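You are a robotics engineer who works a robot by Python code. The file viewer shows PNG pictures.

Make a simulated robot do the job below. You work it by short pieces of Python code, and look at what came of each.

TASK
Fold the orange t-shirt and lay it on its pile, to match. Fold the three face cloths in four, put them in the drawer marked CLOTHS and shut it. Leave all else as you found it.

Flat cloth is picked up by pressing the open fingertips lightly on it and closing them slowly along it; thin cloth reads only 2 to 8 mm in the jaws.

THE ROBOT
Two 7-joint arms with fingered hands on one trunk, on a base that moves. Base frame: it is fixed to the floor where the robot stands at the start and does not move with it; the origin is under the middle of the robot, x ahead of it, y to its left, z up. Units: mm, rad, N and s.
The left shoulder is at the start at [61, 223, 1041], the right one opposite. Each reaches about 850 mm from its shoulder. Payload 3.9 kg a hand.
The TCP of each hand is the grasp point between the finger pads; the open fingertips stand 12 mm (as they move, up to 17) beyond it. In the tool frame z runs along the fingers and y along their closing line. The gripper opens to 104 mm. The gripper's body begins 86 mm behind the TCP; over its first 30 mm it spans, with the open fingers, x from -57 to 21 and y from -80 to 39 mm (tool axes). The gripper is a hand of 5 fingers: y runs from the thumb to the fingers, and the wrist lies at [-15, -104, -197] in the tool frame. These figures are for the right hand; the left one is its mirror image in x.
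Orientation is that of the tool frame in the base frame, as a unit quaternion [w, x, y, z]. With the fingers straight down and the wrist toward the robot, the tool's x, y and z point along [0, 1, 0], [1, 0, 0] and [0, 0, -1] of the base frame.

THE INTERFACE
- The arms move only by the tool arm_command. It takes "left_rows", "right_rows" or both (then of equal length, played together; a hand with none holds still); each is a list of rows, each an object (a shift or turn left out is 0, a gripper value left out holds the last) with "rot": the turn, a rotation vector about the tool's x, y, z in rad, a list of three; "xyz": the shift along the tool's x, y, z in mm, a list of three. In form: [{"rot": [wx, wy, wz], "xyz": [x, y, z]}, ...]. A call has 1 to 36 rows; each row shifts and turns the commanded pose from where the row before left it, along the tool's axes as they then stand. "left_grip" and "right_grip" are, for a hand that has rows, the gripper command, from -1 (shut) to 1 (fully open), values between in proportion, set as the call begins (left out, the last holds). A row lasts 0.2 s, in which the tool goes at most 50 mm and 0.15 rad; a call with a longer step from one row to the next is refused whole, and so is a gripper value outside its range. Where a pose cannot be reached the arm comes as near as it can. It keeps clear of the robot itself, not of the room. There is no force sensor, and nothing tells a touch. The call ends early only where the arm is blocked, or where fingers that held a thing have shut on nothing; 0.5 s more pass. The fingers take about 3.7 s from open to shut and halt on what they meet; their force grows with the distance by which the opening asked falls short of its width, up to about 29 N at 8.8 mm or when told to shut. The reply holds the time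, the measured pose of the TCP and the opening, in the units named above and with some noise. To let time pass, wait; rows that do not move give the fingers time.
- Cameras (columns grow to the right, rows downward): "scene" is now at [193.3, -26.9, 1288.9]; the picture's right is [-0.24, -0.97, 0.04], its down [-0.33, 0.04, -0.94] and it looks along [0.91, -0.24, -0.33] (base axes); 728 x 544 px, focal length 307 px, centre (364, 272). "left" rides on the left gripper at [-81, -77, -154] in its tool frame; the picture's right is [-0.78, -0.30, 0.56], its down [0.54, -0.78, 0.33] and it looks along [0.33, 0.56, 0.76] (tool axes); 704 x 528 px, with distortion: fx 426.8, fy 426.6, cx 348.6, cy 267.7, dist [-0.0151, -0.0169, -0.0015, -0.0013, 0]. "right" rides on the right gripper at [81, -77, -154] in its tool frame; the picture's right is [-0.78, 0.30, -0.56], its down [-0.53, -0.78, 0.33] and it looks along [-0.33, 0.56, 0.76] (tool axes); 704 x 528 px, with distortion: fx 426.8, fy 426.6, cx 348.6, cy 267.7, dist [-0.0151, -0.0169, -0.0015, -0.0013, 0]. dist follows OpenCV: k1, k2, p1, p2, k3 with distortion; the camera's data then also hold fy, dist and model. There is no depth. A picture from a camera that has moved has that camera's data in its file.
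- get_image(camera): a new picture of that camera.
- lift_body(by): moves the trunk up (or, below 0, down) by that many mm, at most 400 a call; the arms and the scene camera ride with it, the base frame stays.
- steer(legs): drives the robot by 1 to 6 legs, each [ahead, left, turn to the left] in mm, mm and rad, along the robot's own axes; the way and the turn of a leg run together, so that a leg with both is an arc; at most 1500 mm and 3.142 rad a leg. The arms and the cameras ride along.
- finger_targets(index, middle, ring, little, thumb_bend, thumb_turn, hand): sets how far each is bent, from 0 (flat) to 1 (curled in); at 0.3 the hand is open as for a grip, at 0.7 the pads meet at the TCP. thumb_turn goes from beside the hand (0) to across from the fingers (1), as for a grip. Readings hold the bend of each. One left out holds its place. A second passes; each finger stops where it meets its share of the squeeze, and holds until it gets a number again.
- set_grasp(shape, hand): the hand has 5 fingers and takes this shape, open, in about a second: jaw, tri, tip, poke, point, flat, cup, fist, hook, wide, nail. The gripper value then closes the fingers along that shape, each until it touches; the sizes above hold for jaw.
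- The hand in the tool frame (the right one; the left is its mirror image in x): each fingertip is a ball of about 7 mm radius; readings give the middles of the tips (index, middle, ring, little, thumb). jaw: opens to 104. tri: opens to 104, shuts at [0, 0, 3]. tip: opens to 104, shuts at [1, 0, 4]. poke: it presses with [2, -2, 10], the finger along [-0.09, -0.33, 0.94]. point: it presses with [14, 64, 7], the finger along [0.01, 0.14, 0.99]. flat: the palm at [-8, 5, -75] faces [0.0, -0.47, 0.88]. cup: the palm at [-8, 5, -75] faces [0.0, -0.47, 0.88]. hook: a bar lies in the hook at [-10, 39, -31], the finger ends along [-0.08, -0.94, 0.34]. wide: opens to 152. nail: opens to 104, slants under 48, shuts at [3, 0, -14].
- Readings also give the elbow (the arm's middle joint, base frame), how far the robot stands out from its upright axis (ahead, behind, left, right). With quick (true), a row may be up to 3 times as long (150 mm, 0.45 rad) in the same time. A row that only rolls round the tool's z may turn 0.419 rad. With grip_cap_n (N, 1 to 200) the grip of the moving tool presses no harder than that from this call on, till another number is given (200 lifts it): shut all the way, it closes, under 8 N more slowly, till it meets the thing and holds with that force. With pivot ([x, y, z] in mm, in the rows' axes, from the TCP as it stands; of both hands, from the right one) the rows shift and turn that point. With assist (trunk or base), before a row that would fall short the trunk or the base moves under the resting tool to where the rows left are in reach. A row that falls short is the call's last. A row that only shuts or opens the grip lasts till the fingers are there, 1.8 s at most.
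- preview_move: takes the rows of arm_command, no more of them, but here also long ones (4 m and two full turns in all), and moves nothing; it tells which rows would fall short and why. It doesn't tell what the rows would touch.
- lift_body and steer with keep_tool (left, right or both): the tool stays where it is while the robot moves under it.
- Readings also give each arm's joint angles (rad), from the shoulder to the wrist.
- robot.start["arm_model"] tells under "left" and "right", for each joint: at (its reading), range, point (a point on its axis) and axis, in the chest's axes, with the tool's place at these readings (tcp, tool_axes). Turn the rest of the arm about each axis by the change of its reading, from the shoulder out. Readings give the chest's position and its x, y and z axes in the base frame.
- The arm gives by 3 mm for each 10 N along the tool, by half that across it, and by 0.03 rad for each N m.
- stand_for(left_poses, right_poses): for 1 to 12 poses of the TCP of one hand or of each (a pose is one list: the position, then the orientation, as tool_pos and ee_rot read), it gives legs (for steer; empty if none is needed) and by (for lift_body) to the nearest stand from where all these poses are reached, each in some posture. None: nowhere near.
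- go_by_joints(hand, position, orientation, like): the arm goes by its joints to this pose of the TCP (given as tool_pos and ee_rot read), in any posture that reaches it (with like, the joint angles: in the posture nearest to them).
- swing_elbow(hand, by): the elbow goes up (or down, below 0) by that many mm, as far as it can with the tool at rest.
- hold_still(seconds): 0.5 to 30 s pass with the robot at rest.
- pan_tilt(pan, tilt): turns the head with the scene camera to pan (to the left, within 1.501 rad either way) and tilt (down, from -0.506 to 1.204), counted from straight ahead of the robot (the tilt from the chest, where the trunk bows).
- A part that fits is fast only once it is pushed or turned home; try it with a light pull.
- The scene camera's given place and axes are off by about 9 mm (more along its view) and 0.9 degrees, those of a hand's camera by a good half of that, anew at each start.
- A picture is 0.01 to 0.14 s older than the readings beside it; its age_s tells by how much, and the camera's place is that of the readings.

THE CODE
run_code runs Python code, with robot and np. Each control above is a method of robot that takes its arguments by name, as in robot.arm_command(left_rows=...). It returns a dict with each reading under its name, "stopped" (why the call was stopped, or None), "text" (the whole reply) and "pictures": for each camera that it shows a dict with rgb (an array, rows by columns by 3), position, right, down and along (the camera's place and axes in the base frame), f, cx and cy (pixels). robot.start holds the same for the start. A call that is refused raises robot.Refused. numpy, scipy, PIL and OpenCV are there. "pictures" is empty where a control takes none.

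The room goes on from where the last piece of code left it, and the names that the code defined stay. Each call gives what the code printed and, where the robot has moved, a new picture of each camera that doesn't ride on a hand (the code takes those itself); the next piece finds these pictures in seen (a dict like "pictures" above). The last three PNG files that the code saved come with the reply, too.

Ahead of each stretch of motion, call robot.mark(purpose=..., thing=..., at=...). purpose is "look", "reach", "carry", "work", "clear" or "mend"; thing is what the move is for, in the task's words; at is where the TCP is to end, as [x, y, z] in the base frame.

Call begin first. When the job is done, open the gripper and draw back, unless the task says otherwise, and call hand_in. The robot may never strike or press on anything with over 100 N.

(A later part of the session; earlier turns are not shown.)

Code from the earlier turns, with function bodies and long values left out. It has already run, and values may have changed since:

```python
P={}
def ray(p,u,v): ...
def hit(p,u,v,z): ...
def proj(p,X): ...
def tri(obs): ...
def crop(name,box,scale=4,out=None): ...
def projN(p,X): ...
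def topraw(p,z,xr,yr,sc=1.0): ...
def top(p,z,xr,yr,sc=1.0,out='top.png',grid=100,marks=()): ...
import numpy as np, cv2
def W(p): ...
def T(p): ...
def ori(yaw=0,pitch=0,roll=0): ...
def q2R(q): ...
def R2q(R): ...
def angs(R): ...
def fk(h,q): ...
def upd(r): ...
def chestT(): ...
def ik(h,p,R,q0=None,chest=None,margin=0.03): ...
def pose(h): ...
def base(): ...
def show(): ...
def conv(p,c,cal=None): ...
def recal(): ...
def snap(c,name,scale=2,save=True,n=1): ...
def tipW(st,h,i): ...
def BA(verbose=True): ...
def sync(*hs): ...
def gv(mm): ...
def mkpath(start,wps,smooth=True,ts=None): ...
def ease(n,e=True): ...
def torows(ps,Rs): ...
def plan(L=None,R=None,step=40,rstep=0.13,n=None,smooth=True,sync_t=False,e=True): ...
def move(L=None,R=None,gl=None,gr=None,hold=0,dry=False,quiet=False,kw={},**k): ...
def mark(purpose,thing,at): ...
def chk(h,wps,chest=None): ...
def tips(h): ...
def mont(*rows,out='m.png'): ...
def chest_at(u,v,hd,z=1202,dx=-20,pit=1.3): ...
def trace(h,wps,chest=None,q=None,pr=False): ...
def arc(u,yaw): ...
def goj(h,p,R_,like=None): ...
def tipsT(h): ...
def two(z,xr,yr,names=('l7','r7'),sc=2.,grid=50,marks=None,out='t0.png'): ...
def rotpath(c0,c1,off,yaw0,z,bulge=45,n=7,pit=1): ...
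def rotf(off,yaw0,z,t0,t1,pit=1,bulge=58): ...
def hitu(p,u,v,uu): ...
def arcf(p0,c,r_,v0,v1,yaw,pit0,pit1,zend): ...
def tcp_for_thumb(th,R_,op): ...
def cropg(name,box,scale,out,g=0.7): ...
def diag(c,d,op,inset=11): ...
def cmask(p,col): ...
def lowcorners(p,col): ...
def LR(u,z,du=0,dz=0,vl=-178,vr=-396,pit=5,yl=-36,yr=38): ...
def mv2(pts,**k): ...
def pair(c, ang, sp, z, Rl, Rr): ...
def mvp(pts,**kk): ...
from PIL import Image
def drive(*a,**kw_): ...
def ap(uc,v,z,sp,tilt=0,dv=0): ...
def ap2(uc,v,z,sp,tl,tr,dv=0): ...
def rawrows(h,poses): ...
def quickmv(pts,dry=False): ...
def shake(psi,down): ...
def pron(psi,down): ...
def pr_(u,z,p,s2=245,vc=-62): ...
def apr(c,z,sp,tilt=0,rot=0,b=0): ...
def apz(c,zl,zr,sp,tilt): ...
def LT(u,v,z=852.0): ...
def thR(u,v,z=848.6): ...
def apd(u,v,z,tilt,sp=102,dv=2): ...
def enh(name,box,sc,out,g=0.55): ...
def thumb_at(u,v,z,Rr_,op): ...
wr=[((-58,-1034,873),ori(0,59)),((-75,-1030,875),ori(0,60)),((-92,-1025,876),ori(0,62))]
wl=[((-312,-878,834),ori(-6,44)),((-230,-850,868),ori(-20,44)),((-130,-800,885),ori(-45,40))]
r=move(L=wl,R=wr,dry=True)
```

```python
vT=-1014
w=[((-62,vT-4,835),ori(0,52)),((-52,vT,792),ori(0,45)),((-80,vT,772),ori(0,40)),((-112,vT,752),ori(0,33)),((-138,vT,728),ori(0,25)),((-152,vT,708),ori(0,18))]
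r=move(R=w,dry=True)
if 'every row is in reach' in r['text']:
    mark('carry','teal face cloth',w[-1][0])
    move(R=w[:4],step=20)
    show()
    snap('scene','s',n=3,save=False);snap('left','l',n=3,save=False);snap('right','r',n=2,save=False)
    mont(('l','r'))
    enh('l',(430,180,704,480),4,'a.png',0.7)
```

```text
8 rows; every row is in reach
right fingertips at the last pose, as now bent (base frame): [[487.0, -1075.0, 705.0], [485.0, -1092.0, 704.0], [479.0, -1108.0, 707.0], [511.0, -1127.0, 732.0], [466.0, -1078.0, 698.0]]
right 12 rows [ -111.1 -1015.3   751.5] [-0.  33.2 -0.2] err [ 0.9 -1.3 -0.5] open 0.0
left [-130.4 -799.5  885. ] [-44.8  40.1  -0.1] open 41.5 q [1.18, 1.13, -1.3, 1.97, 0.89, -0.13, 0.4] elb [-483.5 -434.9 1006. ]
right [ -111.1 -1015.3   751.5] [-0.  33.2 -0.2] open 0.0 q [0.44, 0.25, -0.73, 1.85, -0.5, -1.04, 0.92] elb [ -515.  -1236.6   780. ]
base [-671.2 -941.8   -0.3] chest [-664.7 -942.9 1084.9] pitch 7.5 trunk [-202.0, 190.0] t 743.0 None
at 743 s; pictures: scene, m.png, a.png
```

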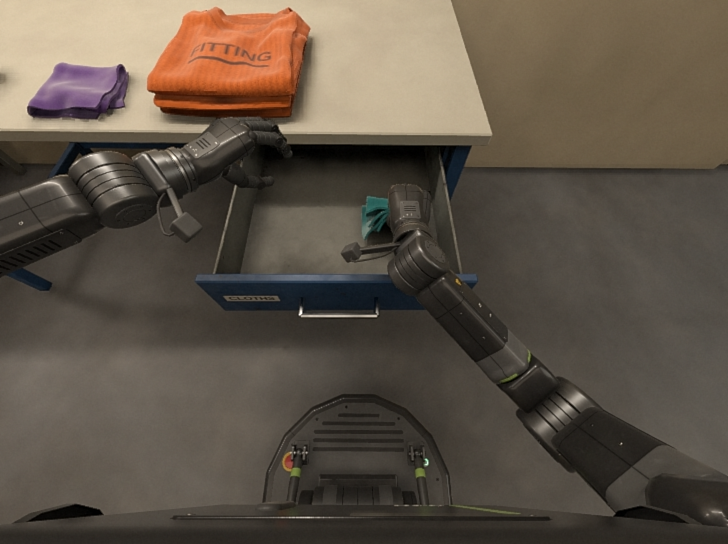

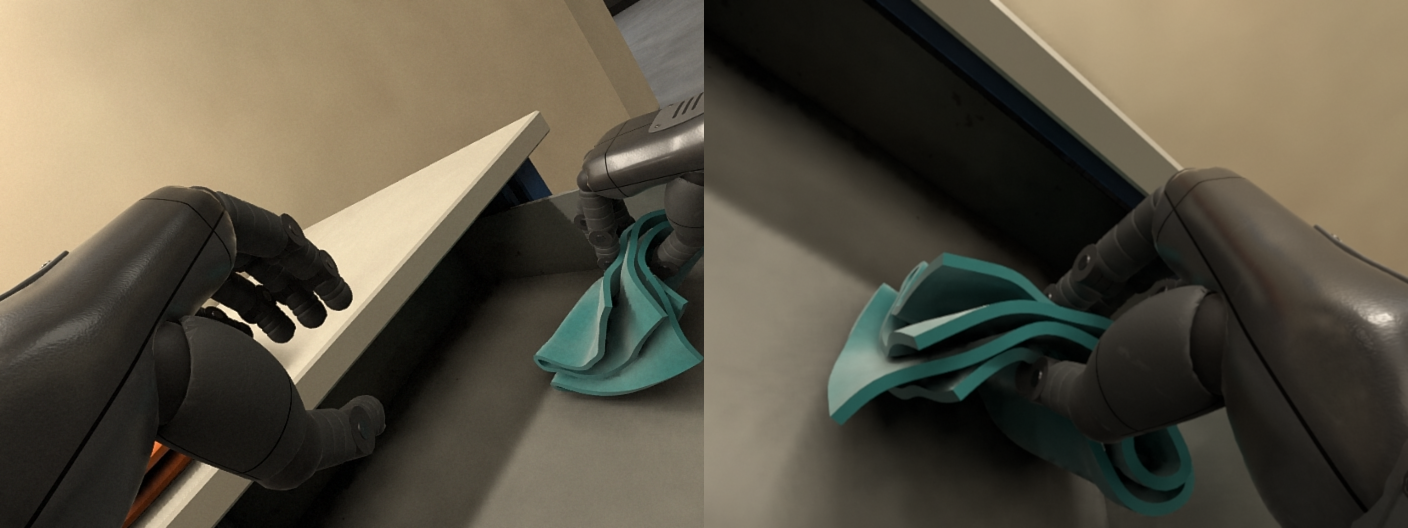

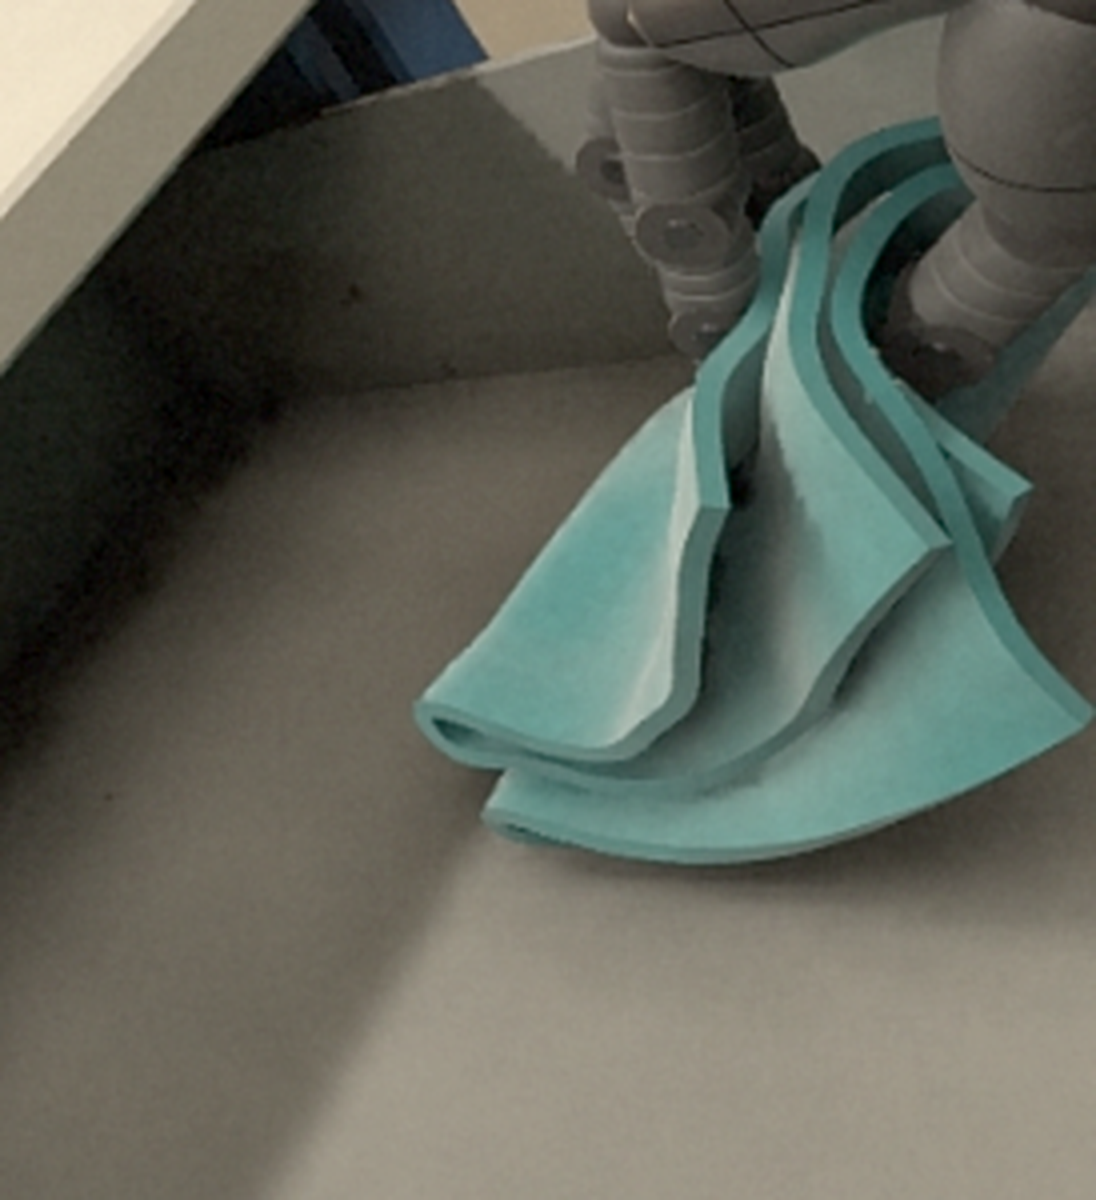

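```python
move(R=[((-138,vT,730),ori(0,26)),((-156,vT,708),ori(0,19))],step=20)
show();print(tipsT('right'))
snap('scene','s',n=3,save=False);snap('left','l',n=3,save=False);snap('right','r',n=2,save=False)
mont(('l','r'))
enh('s',(330,170,480,290),6,'a.png',0.7)
```

```text
right 5 rows [ -154.9 -1015.5   707.8] [ 0.1 19.2 -0.4] err [ 1.1 -1.5 -0.2] open 0.0
left [-130.5 -799.5  884.9] [-44.8  40.1  -0.1] open 41.5 q [1.18, 1.13, -1.3, 1.97, 0.89, -0.13, 0.4] elb [-483.5 -434.9 1006. ]
right [ -154.9 -1015.5   707.8] [ 0.1 19.2 -0.4] open 0.0 q [0.42, 0.26, -0.74, 1.89, -0.3, -1.22, 0.83] elb [ -522.7 -1239.5   778. ]
base [-671.2 -941.8   -0.3] chest [-664.9 -942.9 1085.3] pitch 7.4 trunk [-202.0, 190.0] t 744.7 None
[[ -150.5 -1009.    704.6]
 [ -151.5 -1025.9   704.7]
 [ -152.9 -1042.6   707.1]
 [ -120.4 -1057.7   733.3]
 [ -170.3 -1014.7   697.5]]
at 745 s; pictures: scene, m.png, a.png
```

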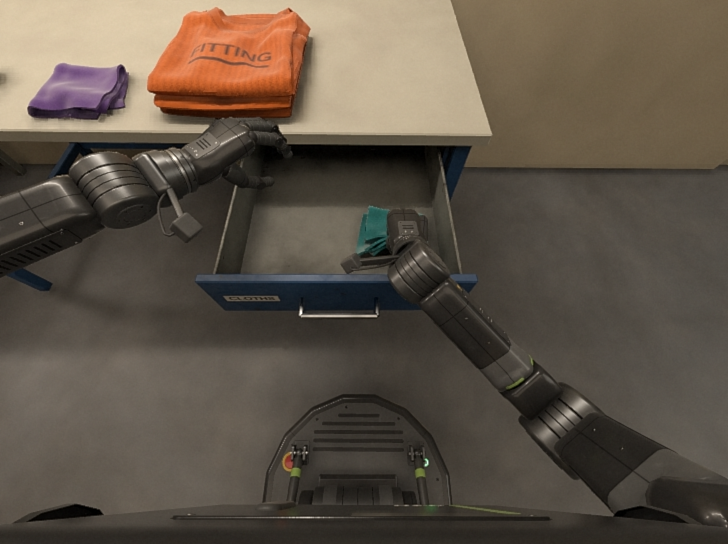

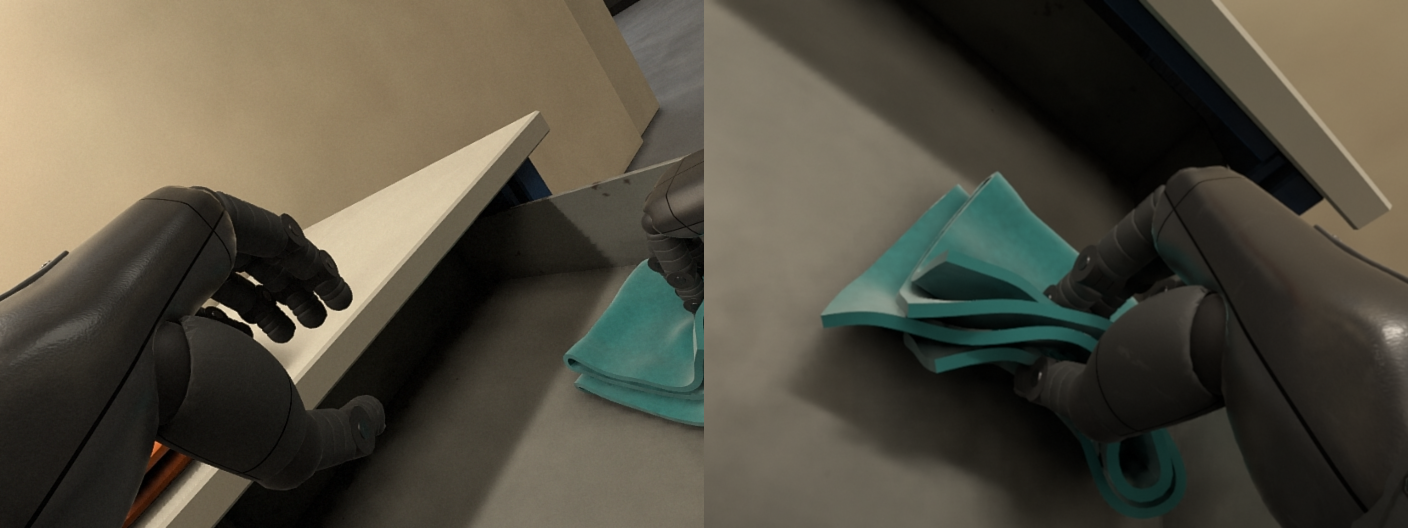

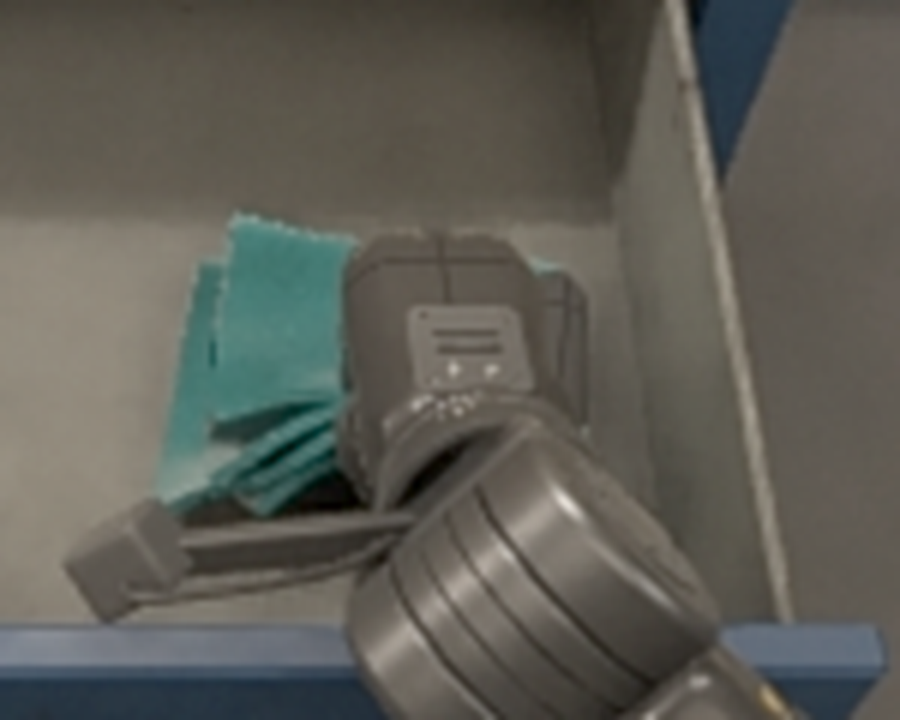

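```python
mark('clear','teal face cloth',(-165,vT,860))
move(R=[((-166,vT,709),ori(0,14))],gr=64,n=9,e=False)
snap('right','r0',n=2,save=False)
move(R=[((-182,vT,730),ori(0,8)),((-180,vT,790),ori(0,10)),((-150,vT,860),ori(0,25))],step=25)
snap('scene','s',n=6,save=False);snap('left','l',n=3,save=False);snap('right','r',n=3,save=False)
mont(('r0','r'))
enh('s',(330,170,480,290),6,'a.png',0.7)
top(P['r'],682,(-260,20),(-1140,-880),sc=3.5,out='b.png',grid=50)
```

```text
right 9 rows [ -165.  -1014.8   708.6] [-0.  14.3  0.1] err [ 1.  -0.8 -0.4] open 63.9
right 9 rows [ -149.5 -1015.2   859.7] [ 0.1 24.9 -0.3] err [ 0.5 -1.2 -0.3] open 63.8
at 749 s; pictures: scene, m.png, a.png, b.png
```

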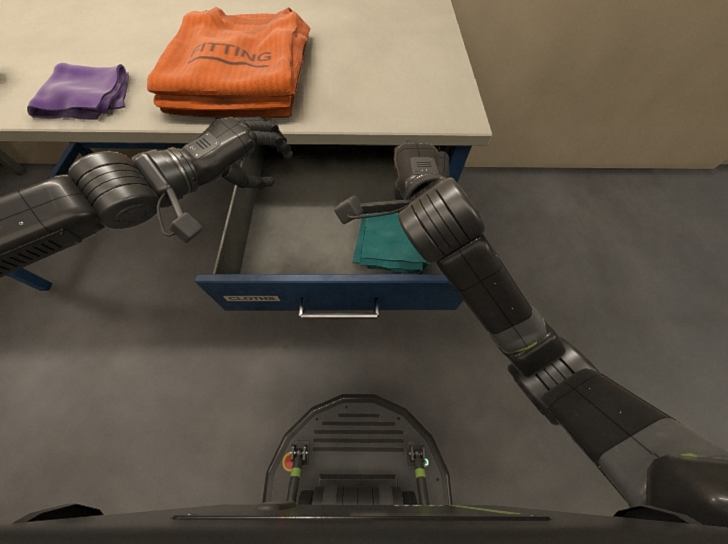

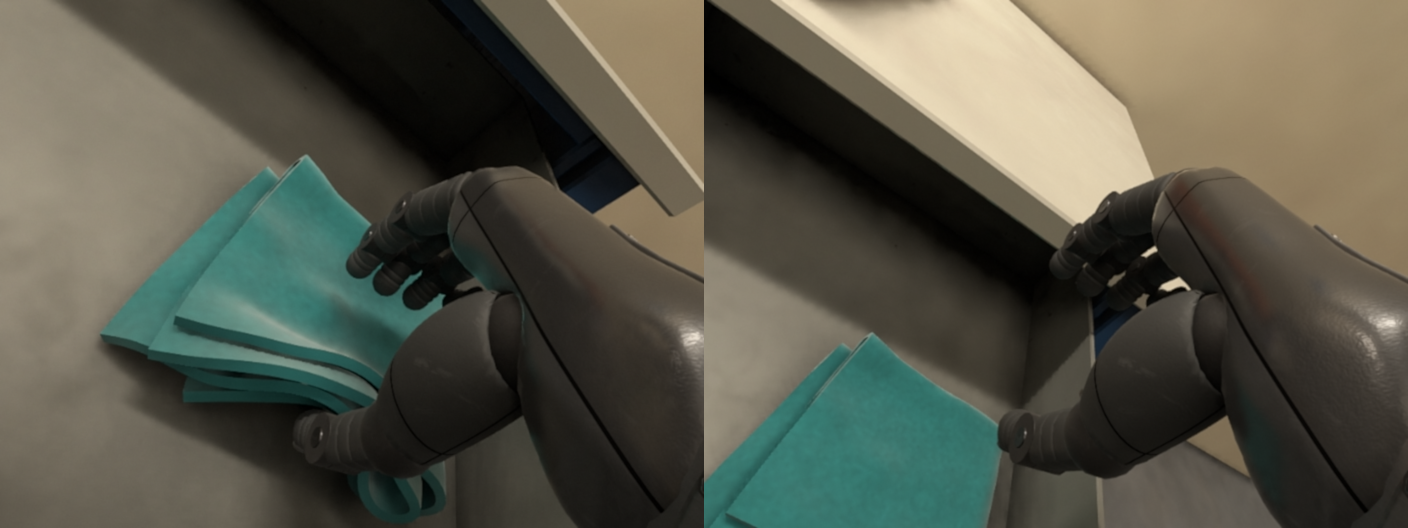

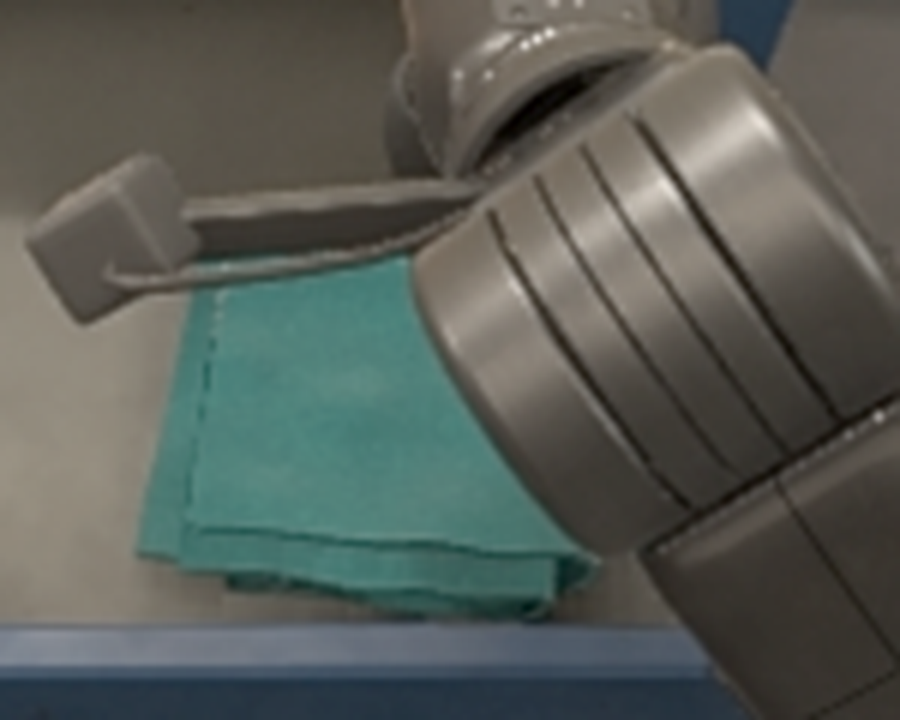

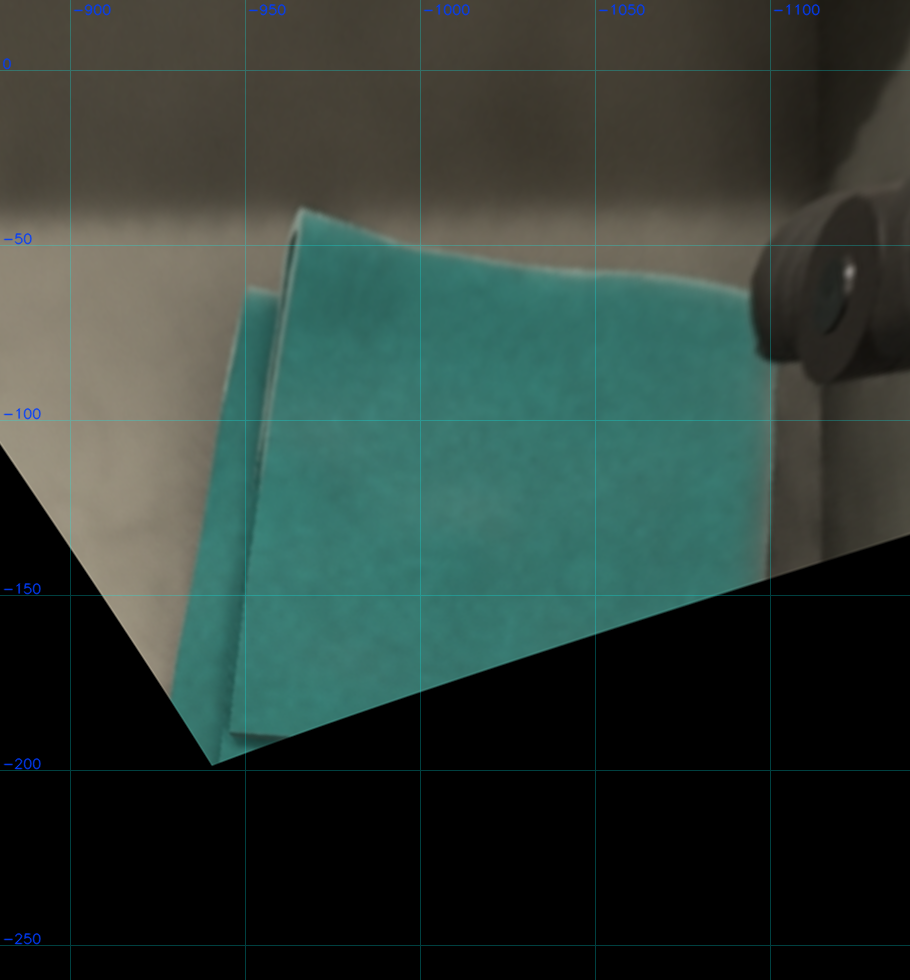

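```python
wl=[((-100,-804,945),ori(0,18))];wr=[((-100,-1082,945),ori(0,18))]
r=move(L=wl,R=wr,dry=True)
if 'every row is in reach' in r['text']:
    mark('reach','purple face cloth',(-20,-340,945))
    move(L=wl,R=wr,gl=24,gr=24)
    drive(-585,-200,0)
    show()
    snap('scene','s',n=6,save=False);snap('left','l',n=3,save=False);snap('right','r',n=3,save=False)
    mont(('l','r'))
    top(P['s'],850,(-20,260),(-500,60),sc=2.5,out='b.png',grid=50)
```

```text
8 rows; every row is in reach
left fingertips at the last pose, as now bent (base frame): [[583.0, -886.0, 950.0], [585.0, -869.0, 950.0], [586.0, -852.0, 953.0], [586.0, -837.0, 965.0], [531.0, -874.0, 933.0]]
right fingertips at the last pose, as now bent (base frame): [[563.0, -1153.0, 953.0], [560.0, -1170.0, 953.0], [558.0, -1187.0, 956.0], [554.0, -1201.0, 969.0], [487.0, -1150.0, 929.0]]
left 8 rows [-100.3 -804.1  945.2] [ 0.  18.1 -0.1] err [-0.3 -0.1  0.2] open 24.6
right 8 rows [  -99.8 -1082.8   943.5] [ 0.1 18.1 -0.2] err [ 0.2 -0.8 -1.5] open 25.3
base [-587.5 -204.2    0. ] None
left [-12.8 -61.2 945.5] [ 0.2 18.1 -0.1] open 24.6 q [1.26, 0.65, -0.96, 2.02, 0.5, -1.56, 1.02] elb [-287.5  206.4  977. ]
right [ -11.1 -339.7  943.6] [ 0.2 18.1 -0.1] open 25.3 q [0.91, 0.25, -0.44, 2.01, 0.15, -1.73, 0.5] elb [-301.5 -498.4  866. ]
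base [-587.5 -204.2    0. ] chest [-575.8 -202.4 1085. ] pitch 7.5 trunk [-202.0, 190.0] t 756.2 None
at 756 s; pictures: scene, m.png, b.png
```

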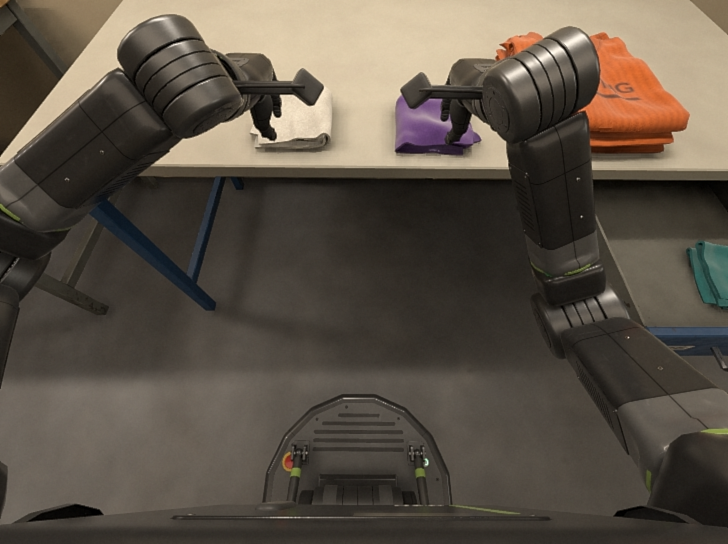

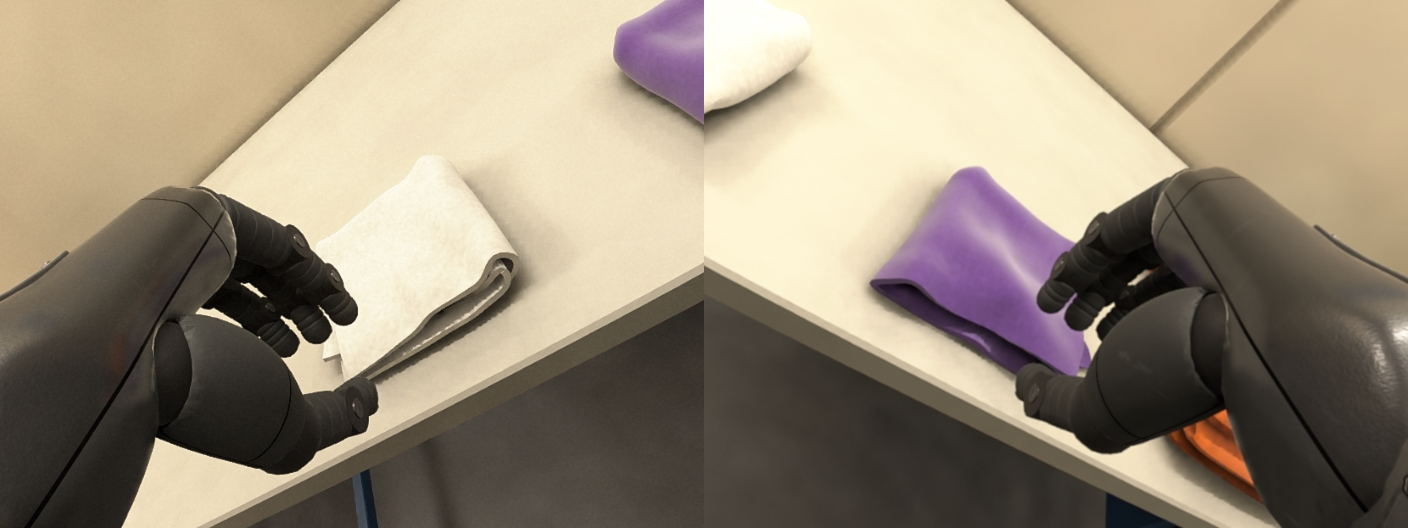

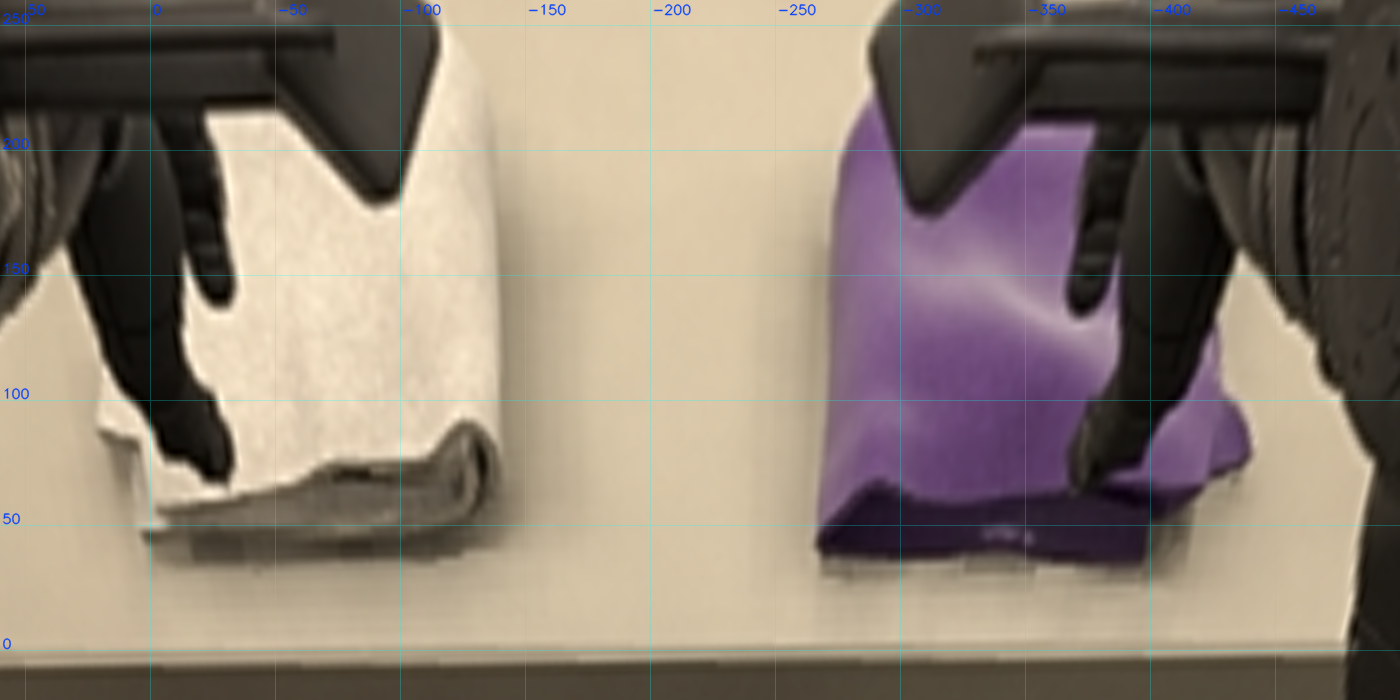

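```python
snap('right','r',n=10,save=False);snap('left','l',n=6,save=False);snap('scene','s',n=10,save=False)
enh('r',(150,150,410,400),4,'a.png',0.5)
enh('s',(385,85,495,165),10,'b.png',0.5)
enh('l',(300,140,540,400),4,'c.png',1.0)
print('edge',[np.round(hit(P['r'],x,y,842),1) for x,y in ((0,259),(300,420),(480,517))],[np.round(hit(P['l'],x,y,842),1) for x,y in ((200,525),(450,391),(703,265))])
```

```text
edge [array([   7.4, -194. ,  842. ]), array([   6.4, -377.7,  842. ]), array([   2.6, -546.7,  842. ])] [array([  6.6, 166.3, 842. ]), array([ 12.3, -65.7, 842. ]), array([   8.4, -212.9,  842. ])]
at 756 s; pictures: a.png, b.png, c.png
```

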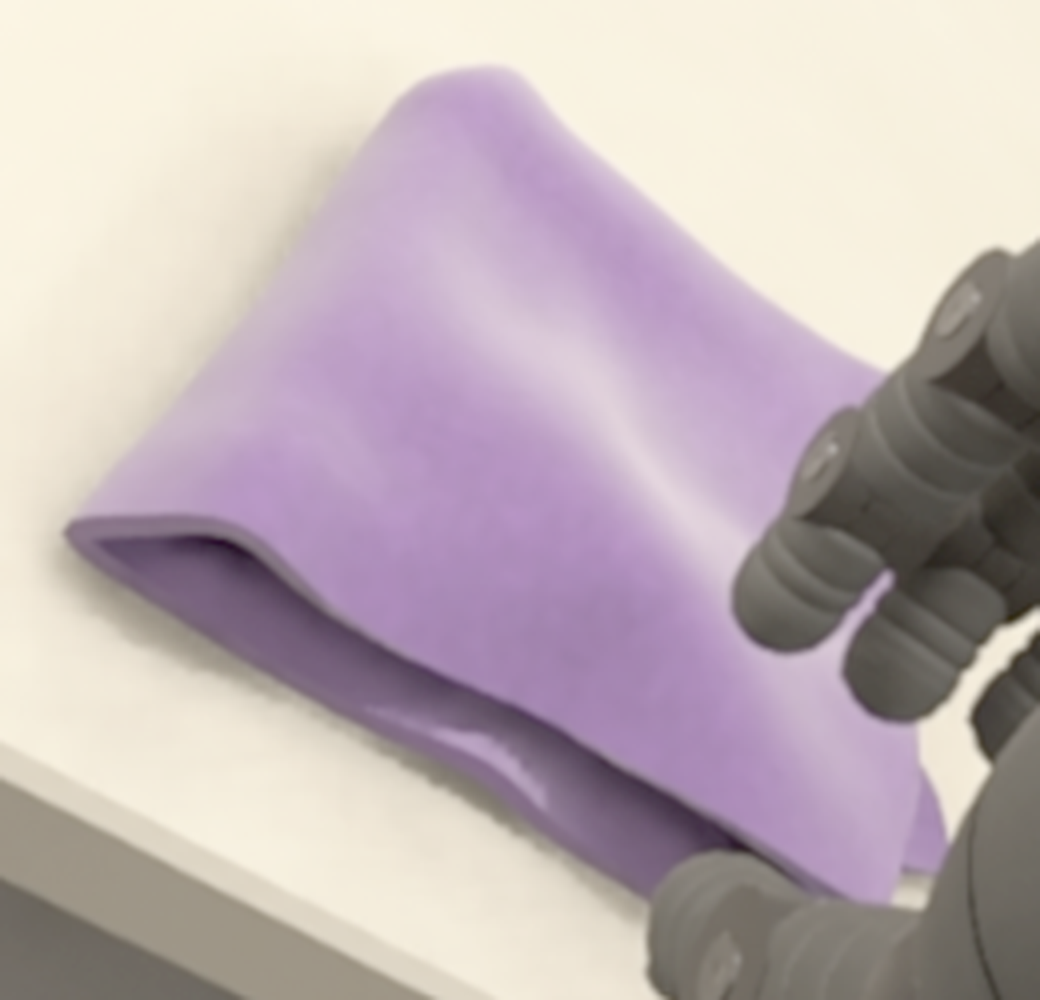

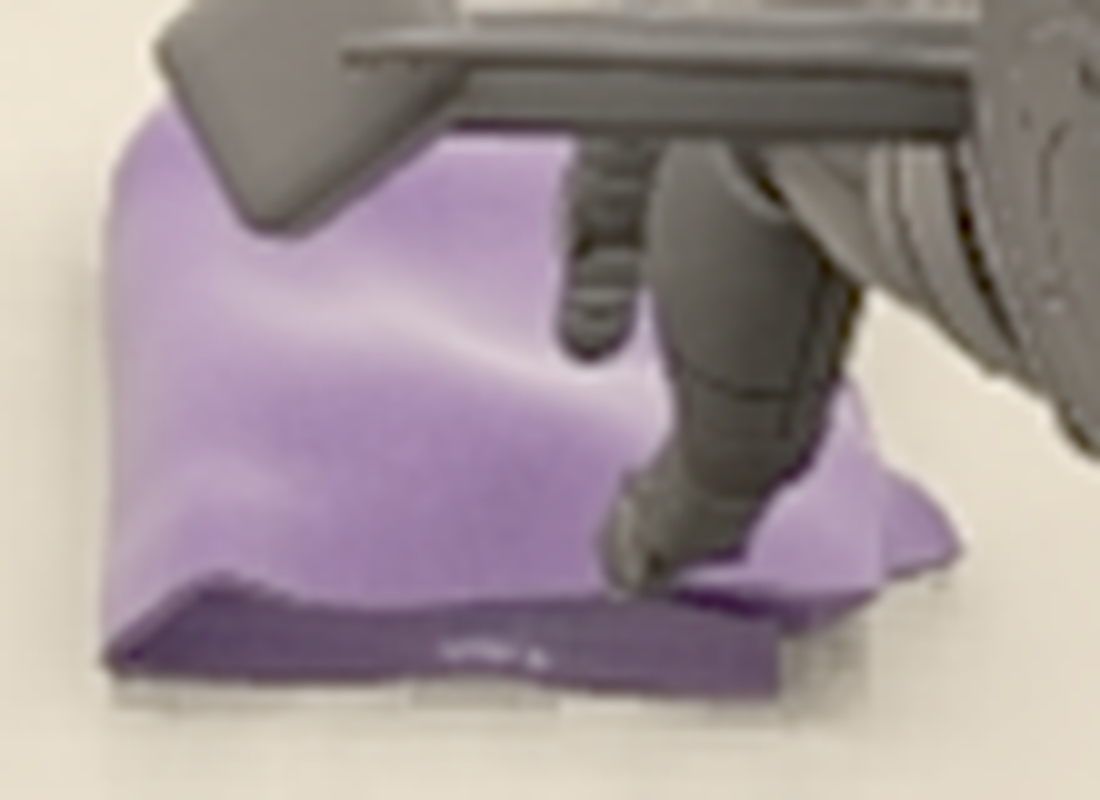

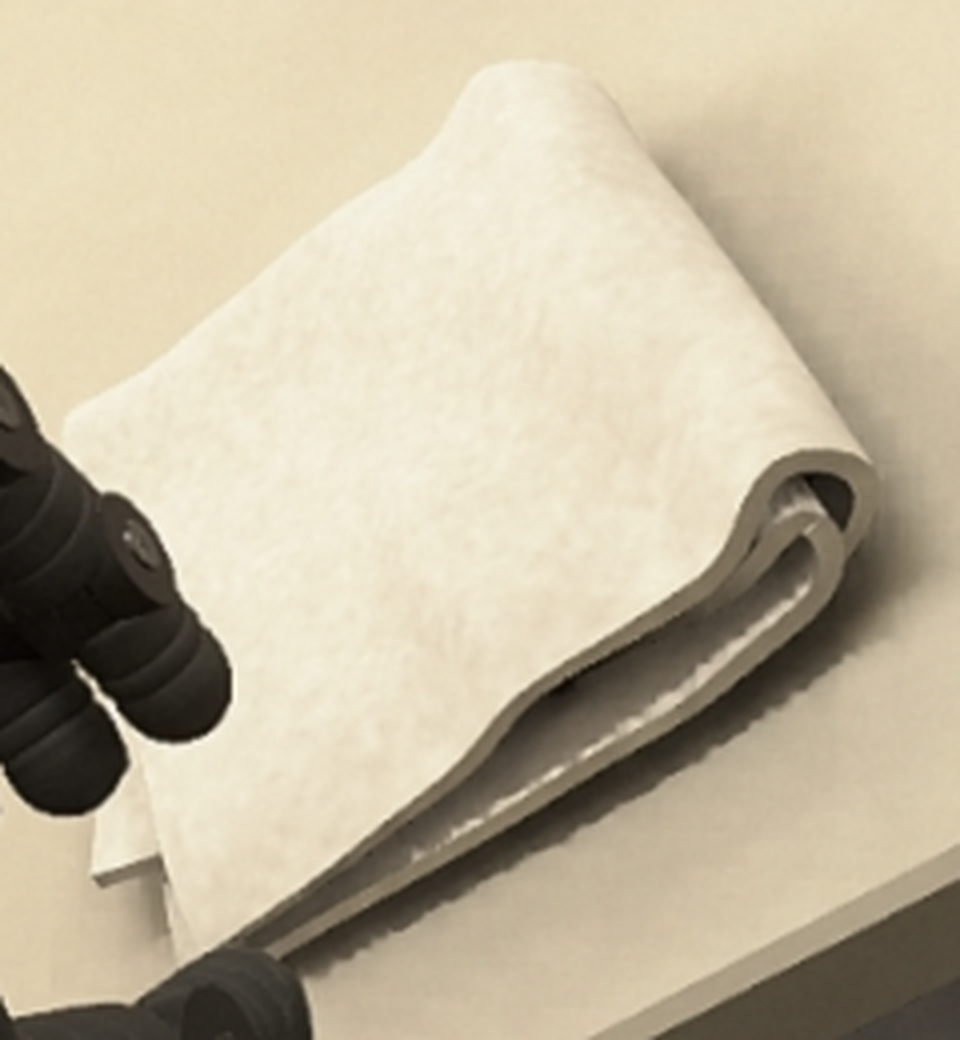

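```python
w=[((-5,-425,902),ori(0,70))]
r=move(R=w,dry=True)
if 'every row is in reach' in r['text']:
    mark('look','purple face cloth',w[0][0])
    move(R=w)
    snap('right','r',n=12,save=False)
    print(P['r']['position'])
    enh('r',(0,180,420,528),3,'a.png',0.45)
```

```text
8 rows; every row is in reach
right fingertips at the last pose, as now bent (base frame): [[708.0, -508.0, 920.0], [706.0, -524.0, 920.0], [702.0, -541.0, 922.0], [689.0, -554.0, 928.0], [693.0, -512.0, 883.0]]
right 8 rows [  -4.2 -424.1  902.4] [ 0.3 69.8 -0.1] err [0.8 0.9 0.4] open 25.3
[-174.4 -346.3  880.2]
at 758 s; pictures: scene, a.png
```

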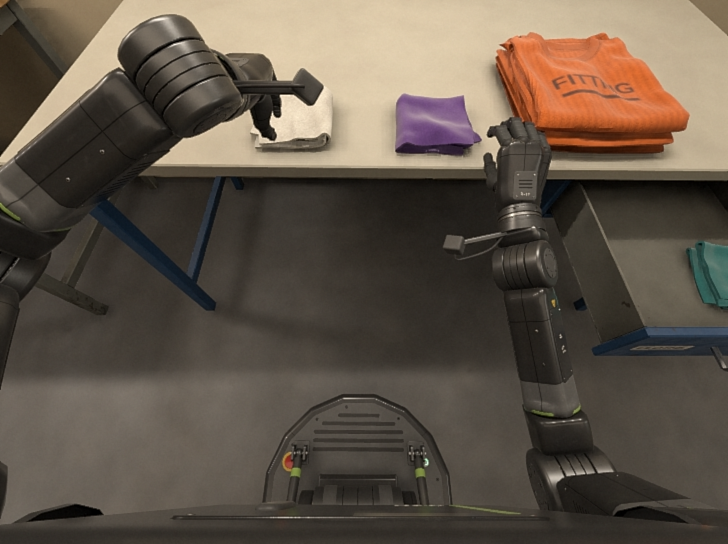

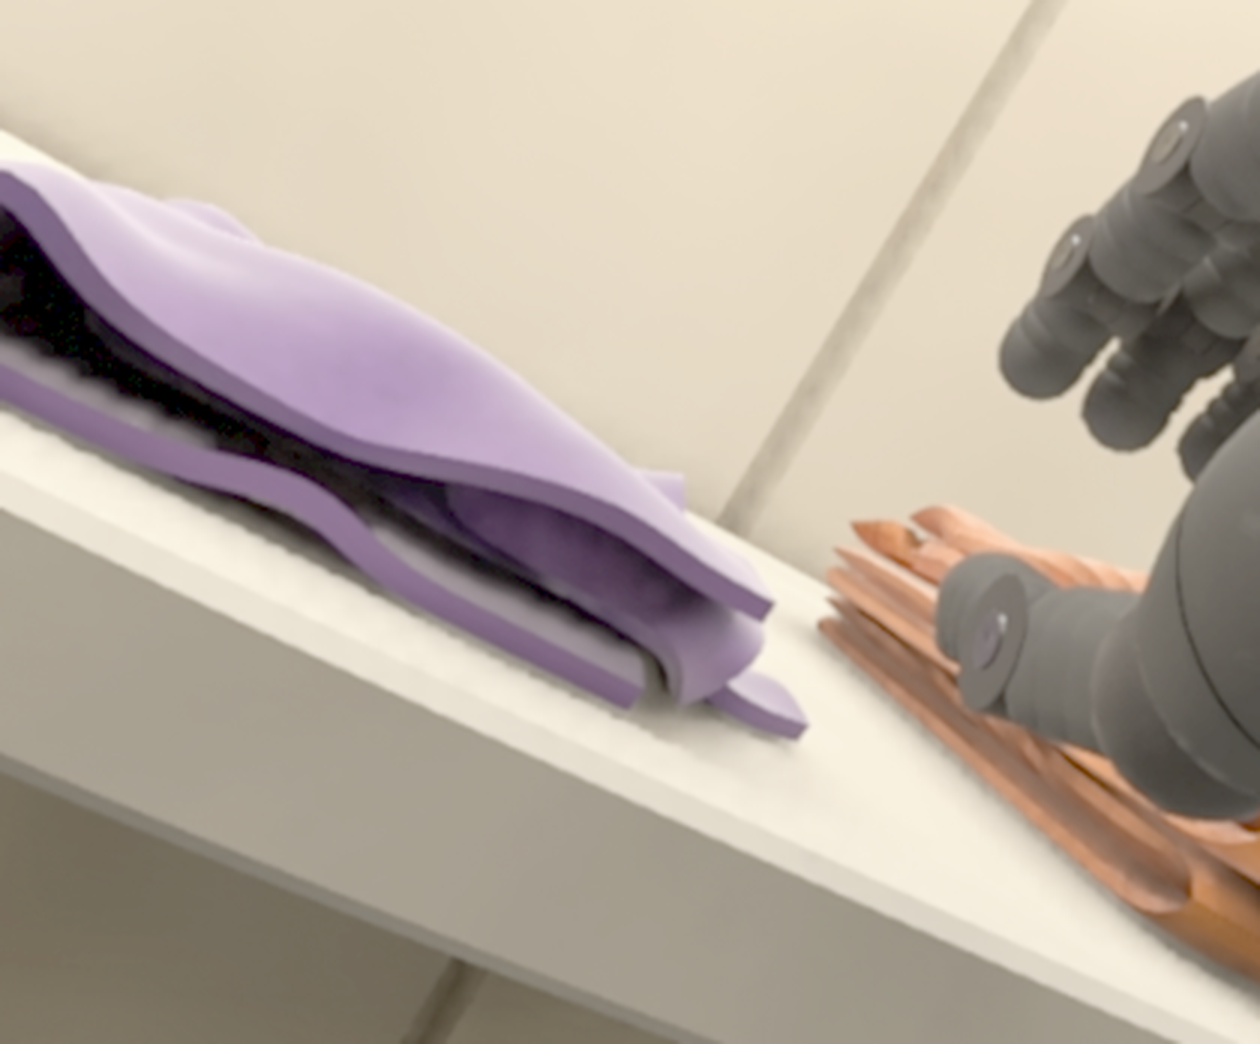

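```python
acc=np.zeros((528,704,3))
for i in range(40):
    acc+=robot.get_image(camera='right')['pictures']['right']['rgb']
acc/=40
a=acc[225:440,0:290]/255
g=a.mean(2)
im=np.clip((np.log(g+0.004)-np.log(0.006))/(np.log(0.5)-np.log(0.006)),0,1)
im=Image.fromarray((im*255).astype(np.uint8)).resize((290*4,215*4),Image.BICUBIC); im.save('a.png')
for nm,(x,y) in dict(low=(211,415),second=(266,425),third=(226,412),top=(256,383)).items(): print(nm,[np.round(hit(P['r'],x,y,z)) for z in (843,846,860,866)])
```

```text
low [array([  29., -397.,  843.]), array([  13., -393.,  846.]), array([ -64., -374.,  860.]), array([ -97., -365.,  866.])]
second [array([  73., -438.,  843.]), array([  53., -431.,  846.]), array([ -40., -396.,  860.]), array([ -80., -381.,  866.])]
third [array([  53., -409.,  843.]), array([  35., -404.,  846.]), array([ -51., -380.,  860.]), array([ -88., -370.,  866.])]
top [array([ 304., -490.,  843.]), array([ 266., -478.,  846.]), array([  85., -424.,  860.]), array([   8., -401.,  866.])]
at 758 s; pictures: a.png
```

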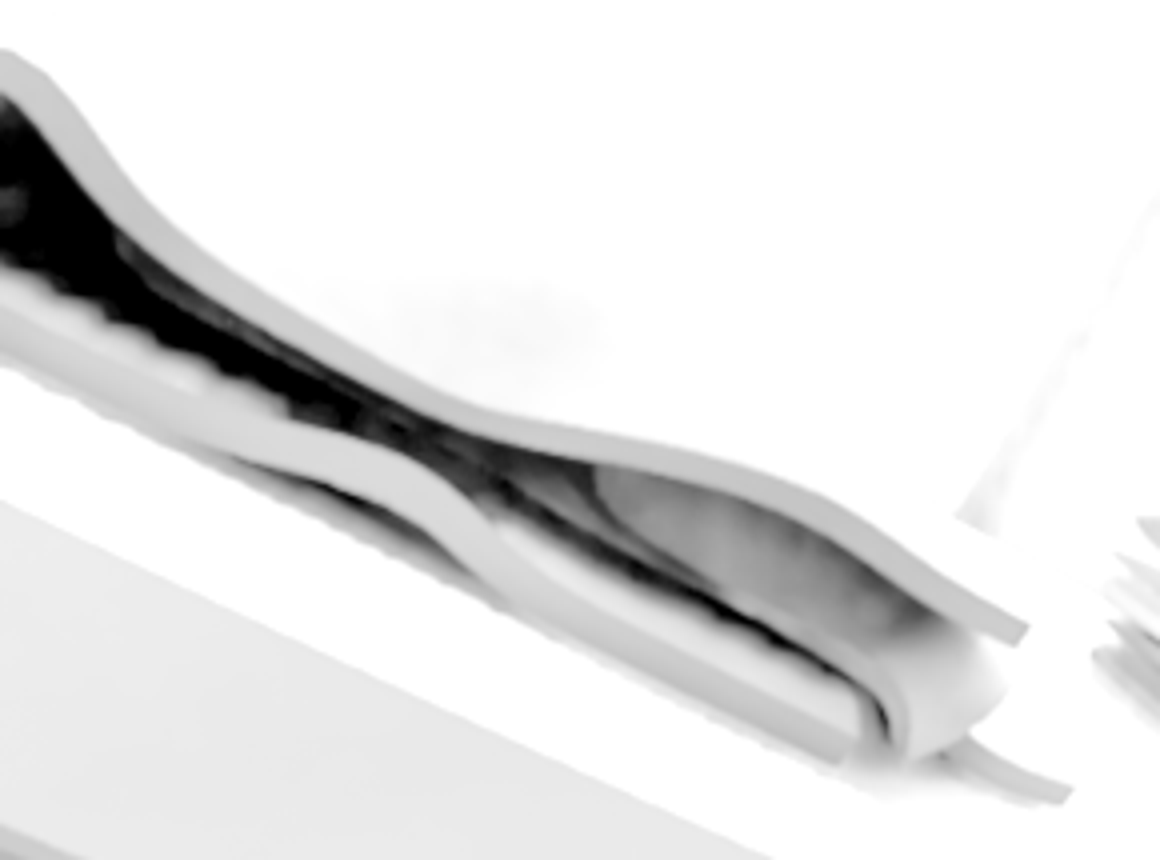

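```python
wr=[((35,-352,935),ori(0,-10))]; wl=[((-5,-62,925),ori(0,2))]
r=move(R=wr,L=wl,dry=True)
if 'every row is in reach' in r['text']:
    mark('reach','purple face cloth',(178,-350,860))
    move(R=wr,L=wl,gr=50,gl=26)
    drive(-452,-204,0)
    show()
    snap('scene','s',n=6,save=False);snap('left','l',n=3,save=False);snap('right','r',n=4,save=False)
    mont(('l','r'))
    top(P['r'],860,(20,260),(-470,-230),sc=4,out='b.png',grid=25,marks=list(tipsT('right')))
    top(P['l'],855,(0,240),(-180,60),sc=4,out='a.png',grid=25,marks=list(tipsT('left')))
```

```text
13 rows; every row is in reach
left fingertips at the last pose, as now bent (base frame): [[760.0, -159.0, 921.0], [762.0, -142.0, 921.0], [765.0, -125.0, 925.0], [767.0, -111.0, 938.0], [722.0, -148.0, 921.0]]
right fingertips at the last pose, as now bent (base frame): [[764.0, -441.0, 929.0], [762.0, -458.0, 929.0], [762.0, -475.0, 932.0], [764.0, -489.0, 944.0], [726.0, -442.0, 936.0]]
left 13 rows [ -5.2 -59.8 924.2] [0.1 2.  0. ] err [-0.2  2.2 -0.8] open 26.6
right 13 rows [  35.4 -351.   935.4] [ 0.3 -9.9  0.1] err [0.4 1.  0.4] open 49.5
base [-450.5 -200.6   -0.3] None
left [128.9 -61.4 924.3] [0. 2. 0.] open 26.6 q [1.32, 0.57, -0.93, 1.79, 0.74, -1.65, 0.9] elb [-133.4  181.8  987. ]
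right [ 168.9 -352.3  935.7] [ 0.1 -9.9  0.1] open 49.5 q [1.27, 0.23, -0.51, 1.39, 0.5, -1.88, 0.46] elb [-106.  -490.8  961. ]
base [-450.5 -200.6   -0.3] chest [-440.9 -201.7 1084.9] pitch 7.6 trunk [-202.0, 190.0] t 764.0 None
at 764 s; pictures: scene, m.png, b.png, a.png
```

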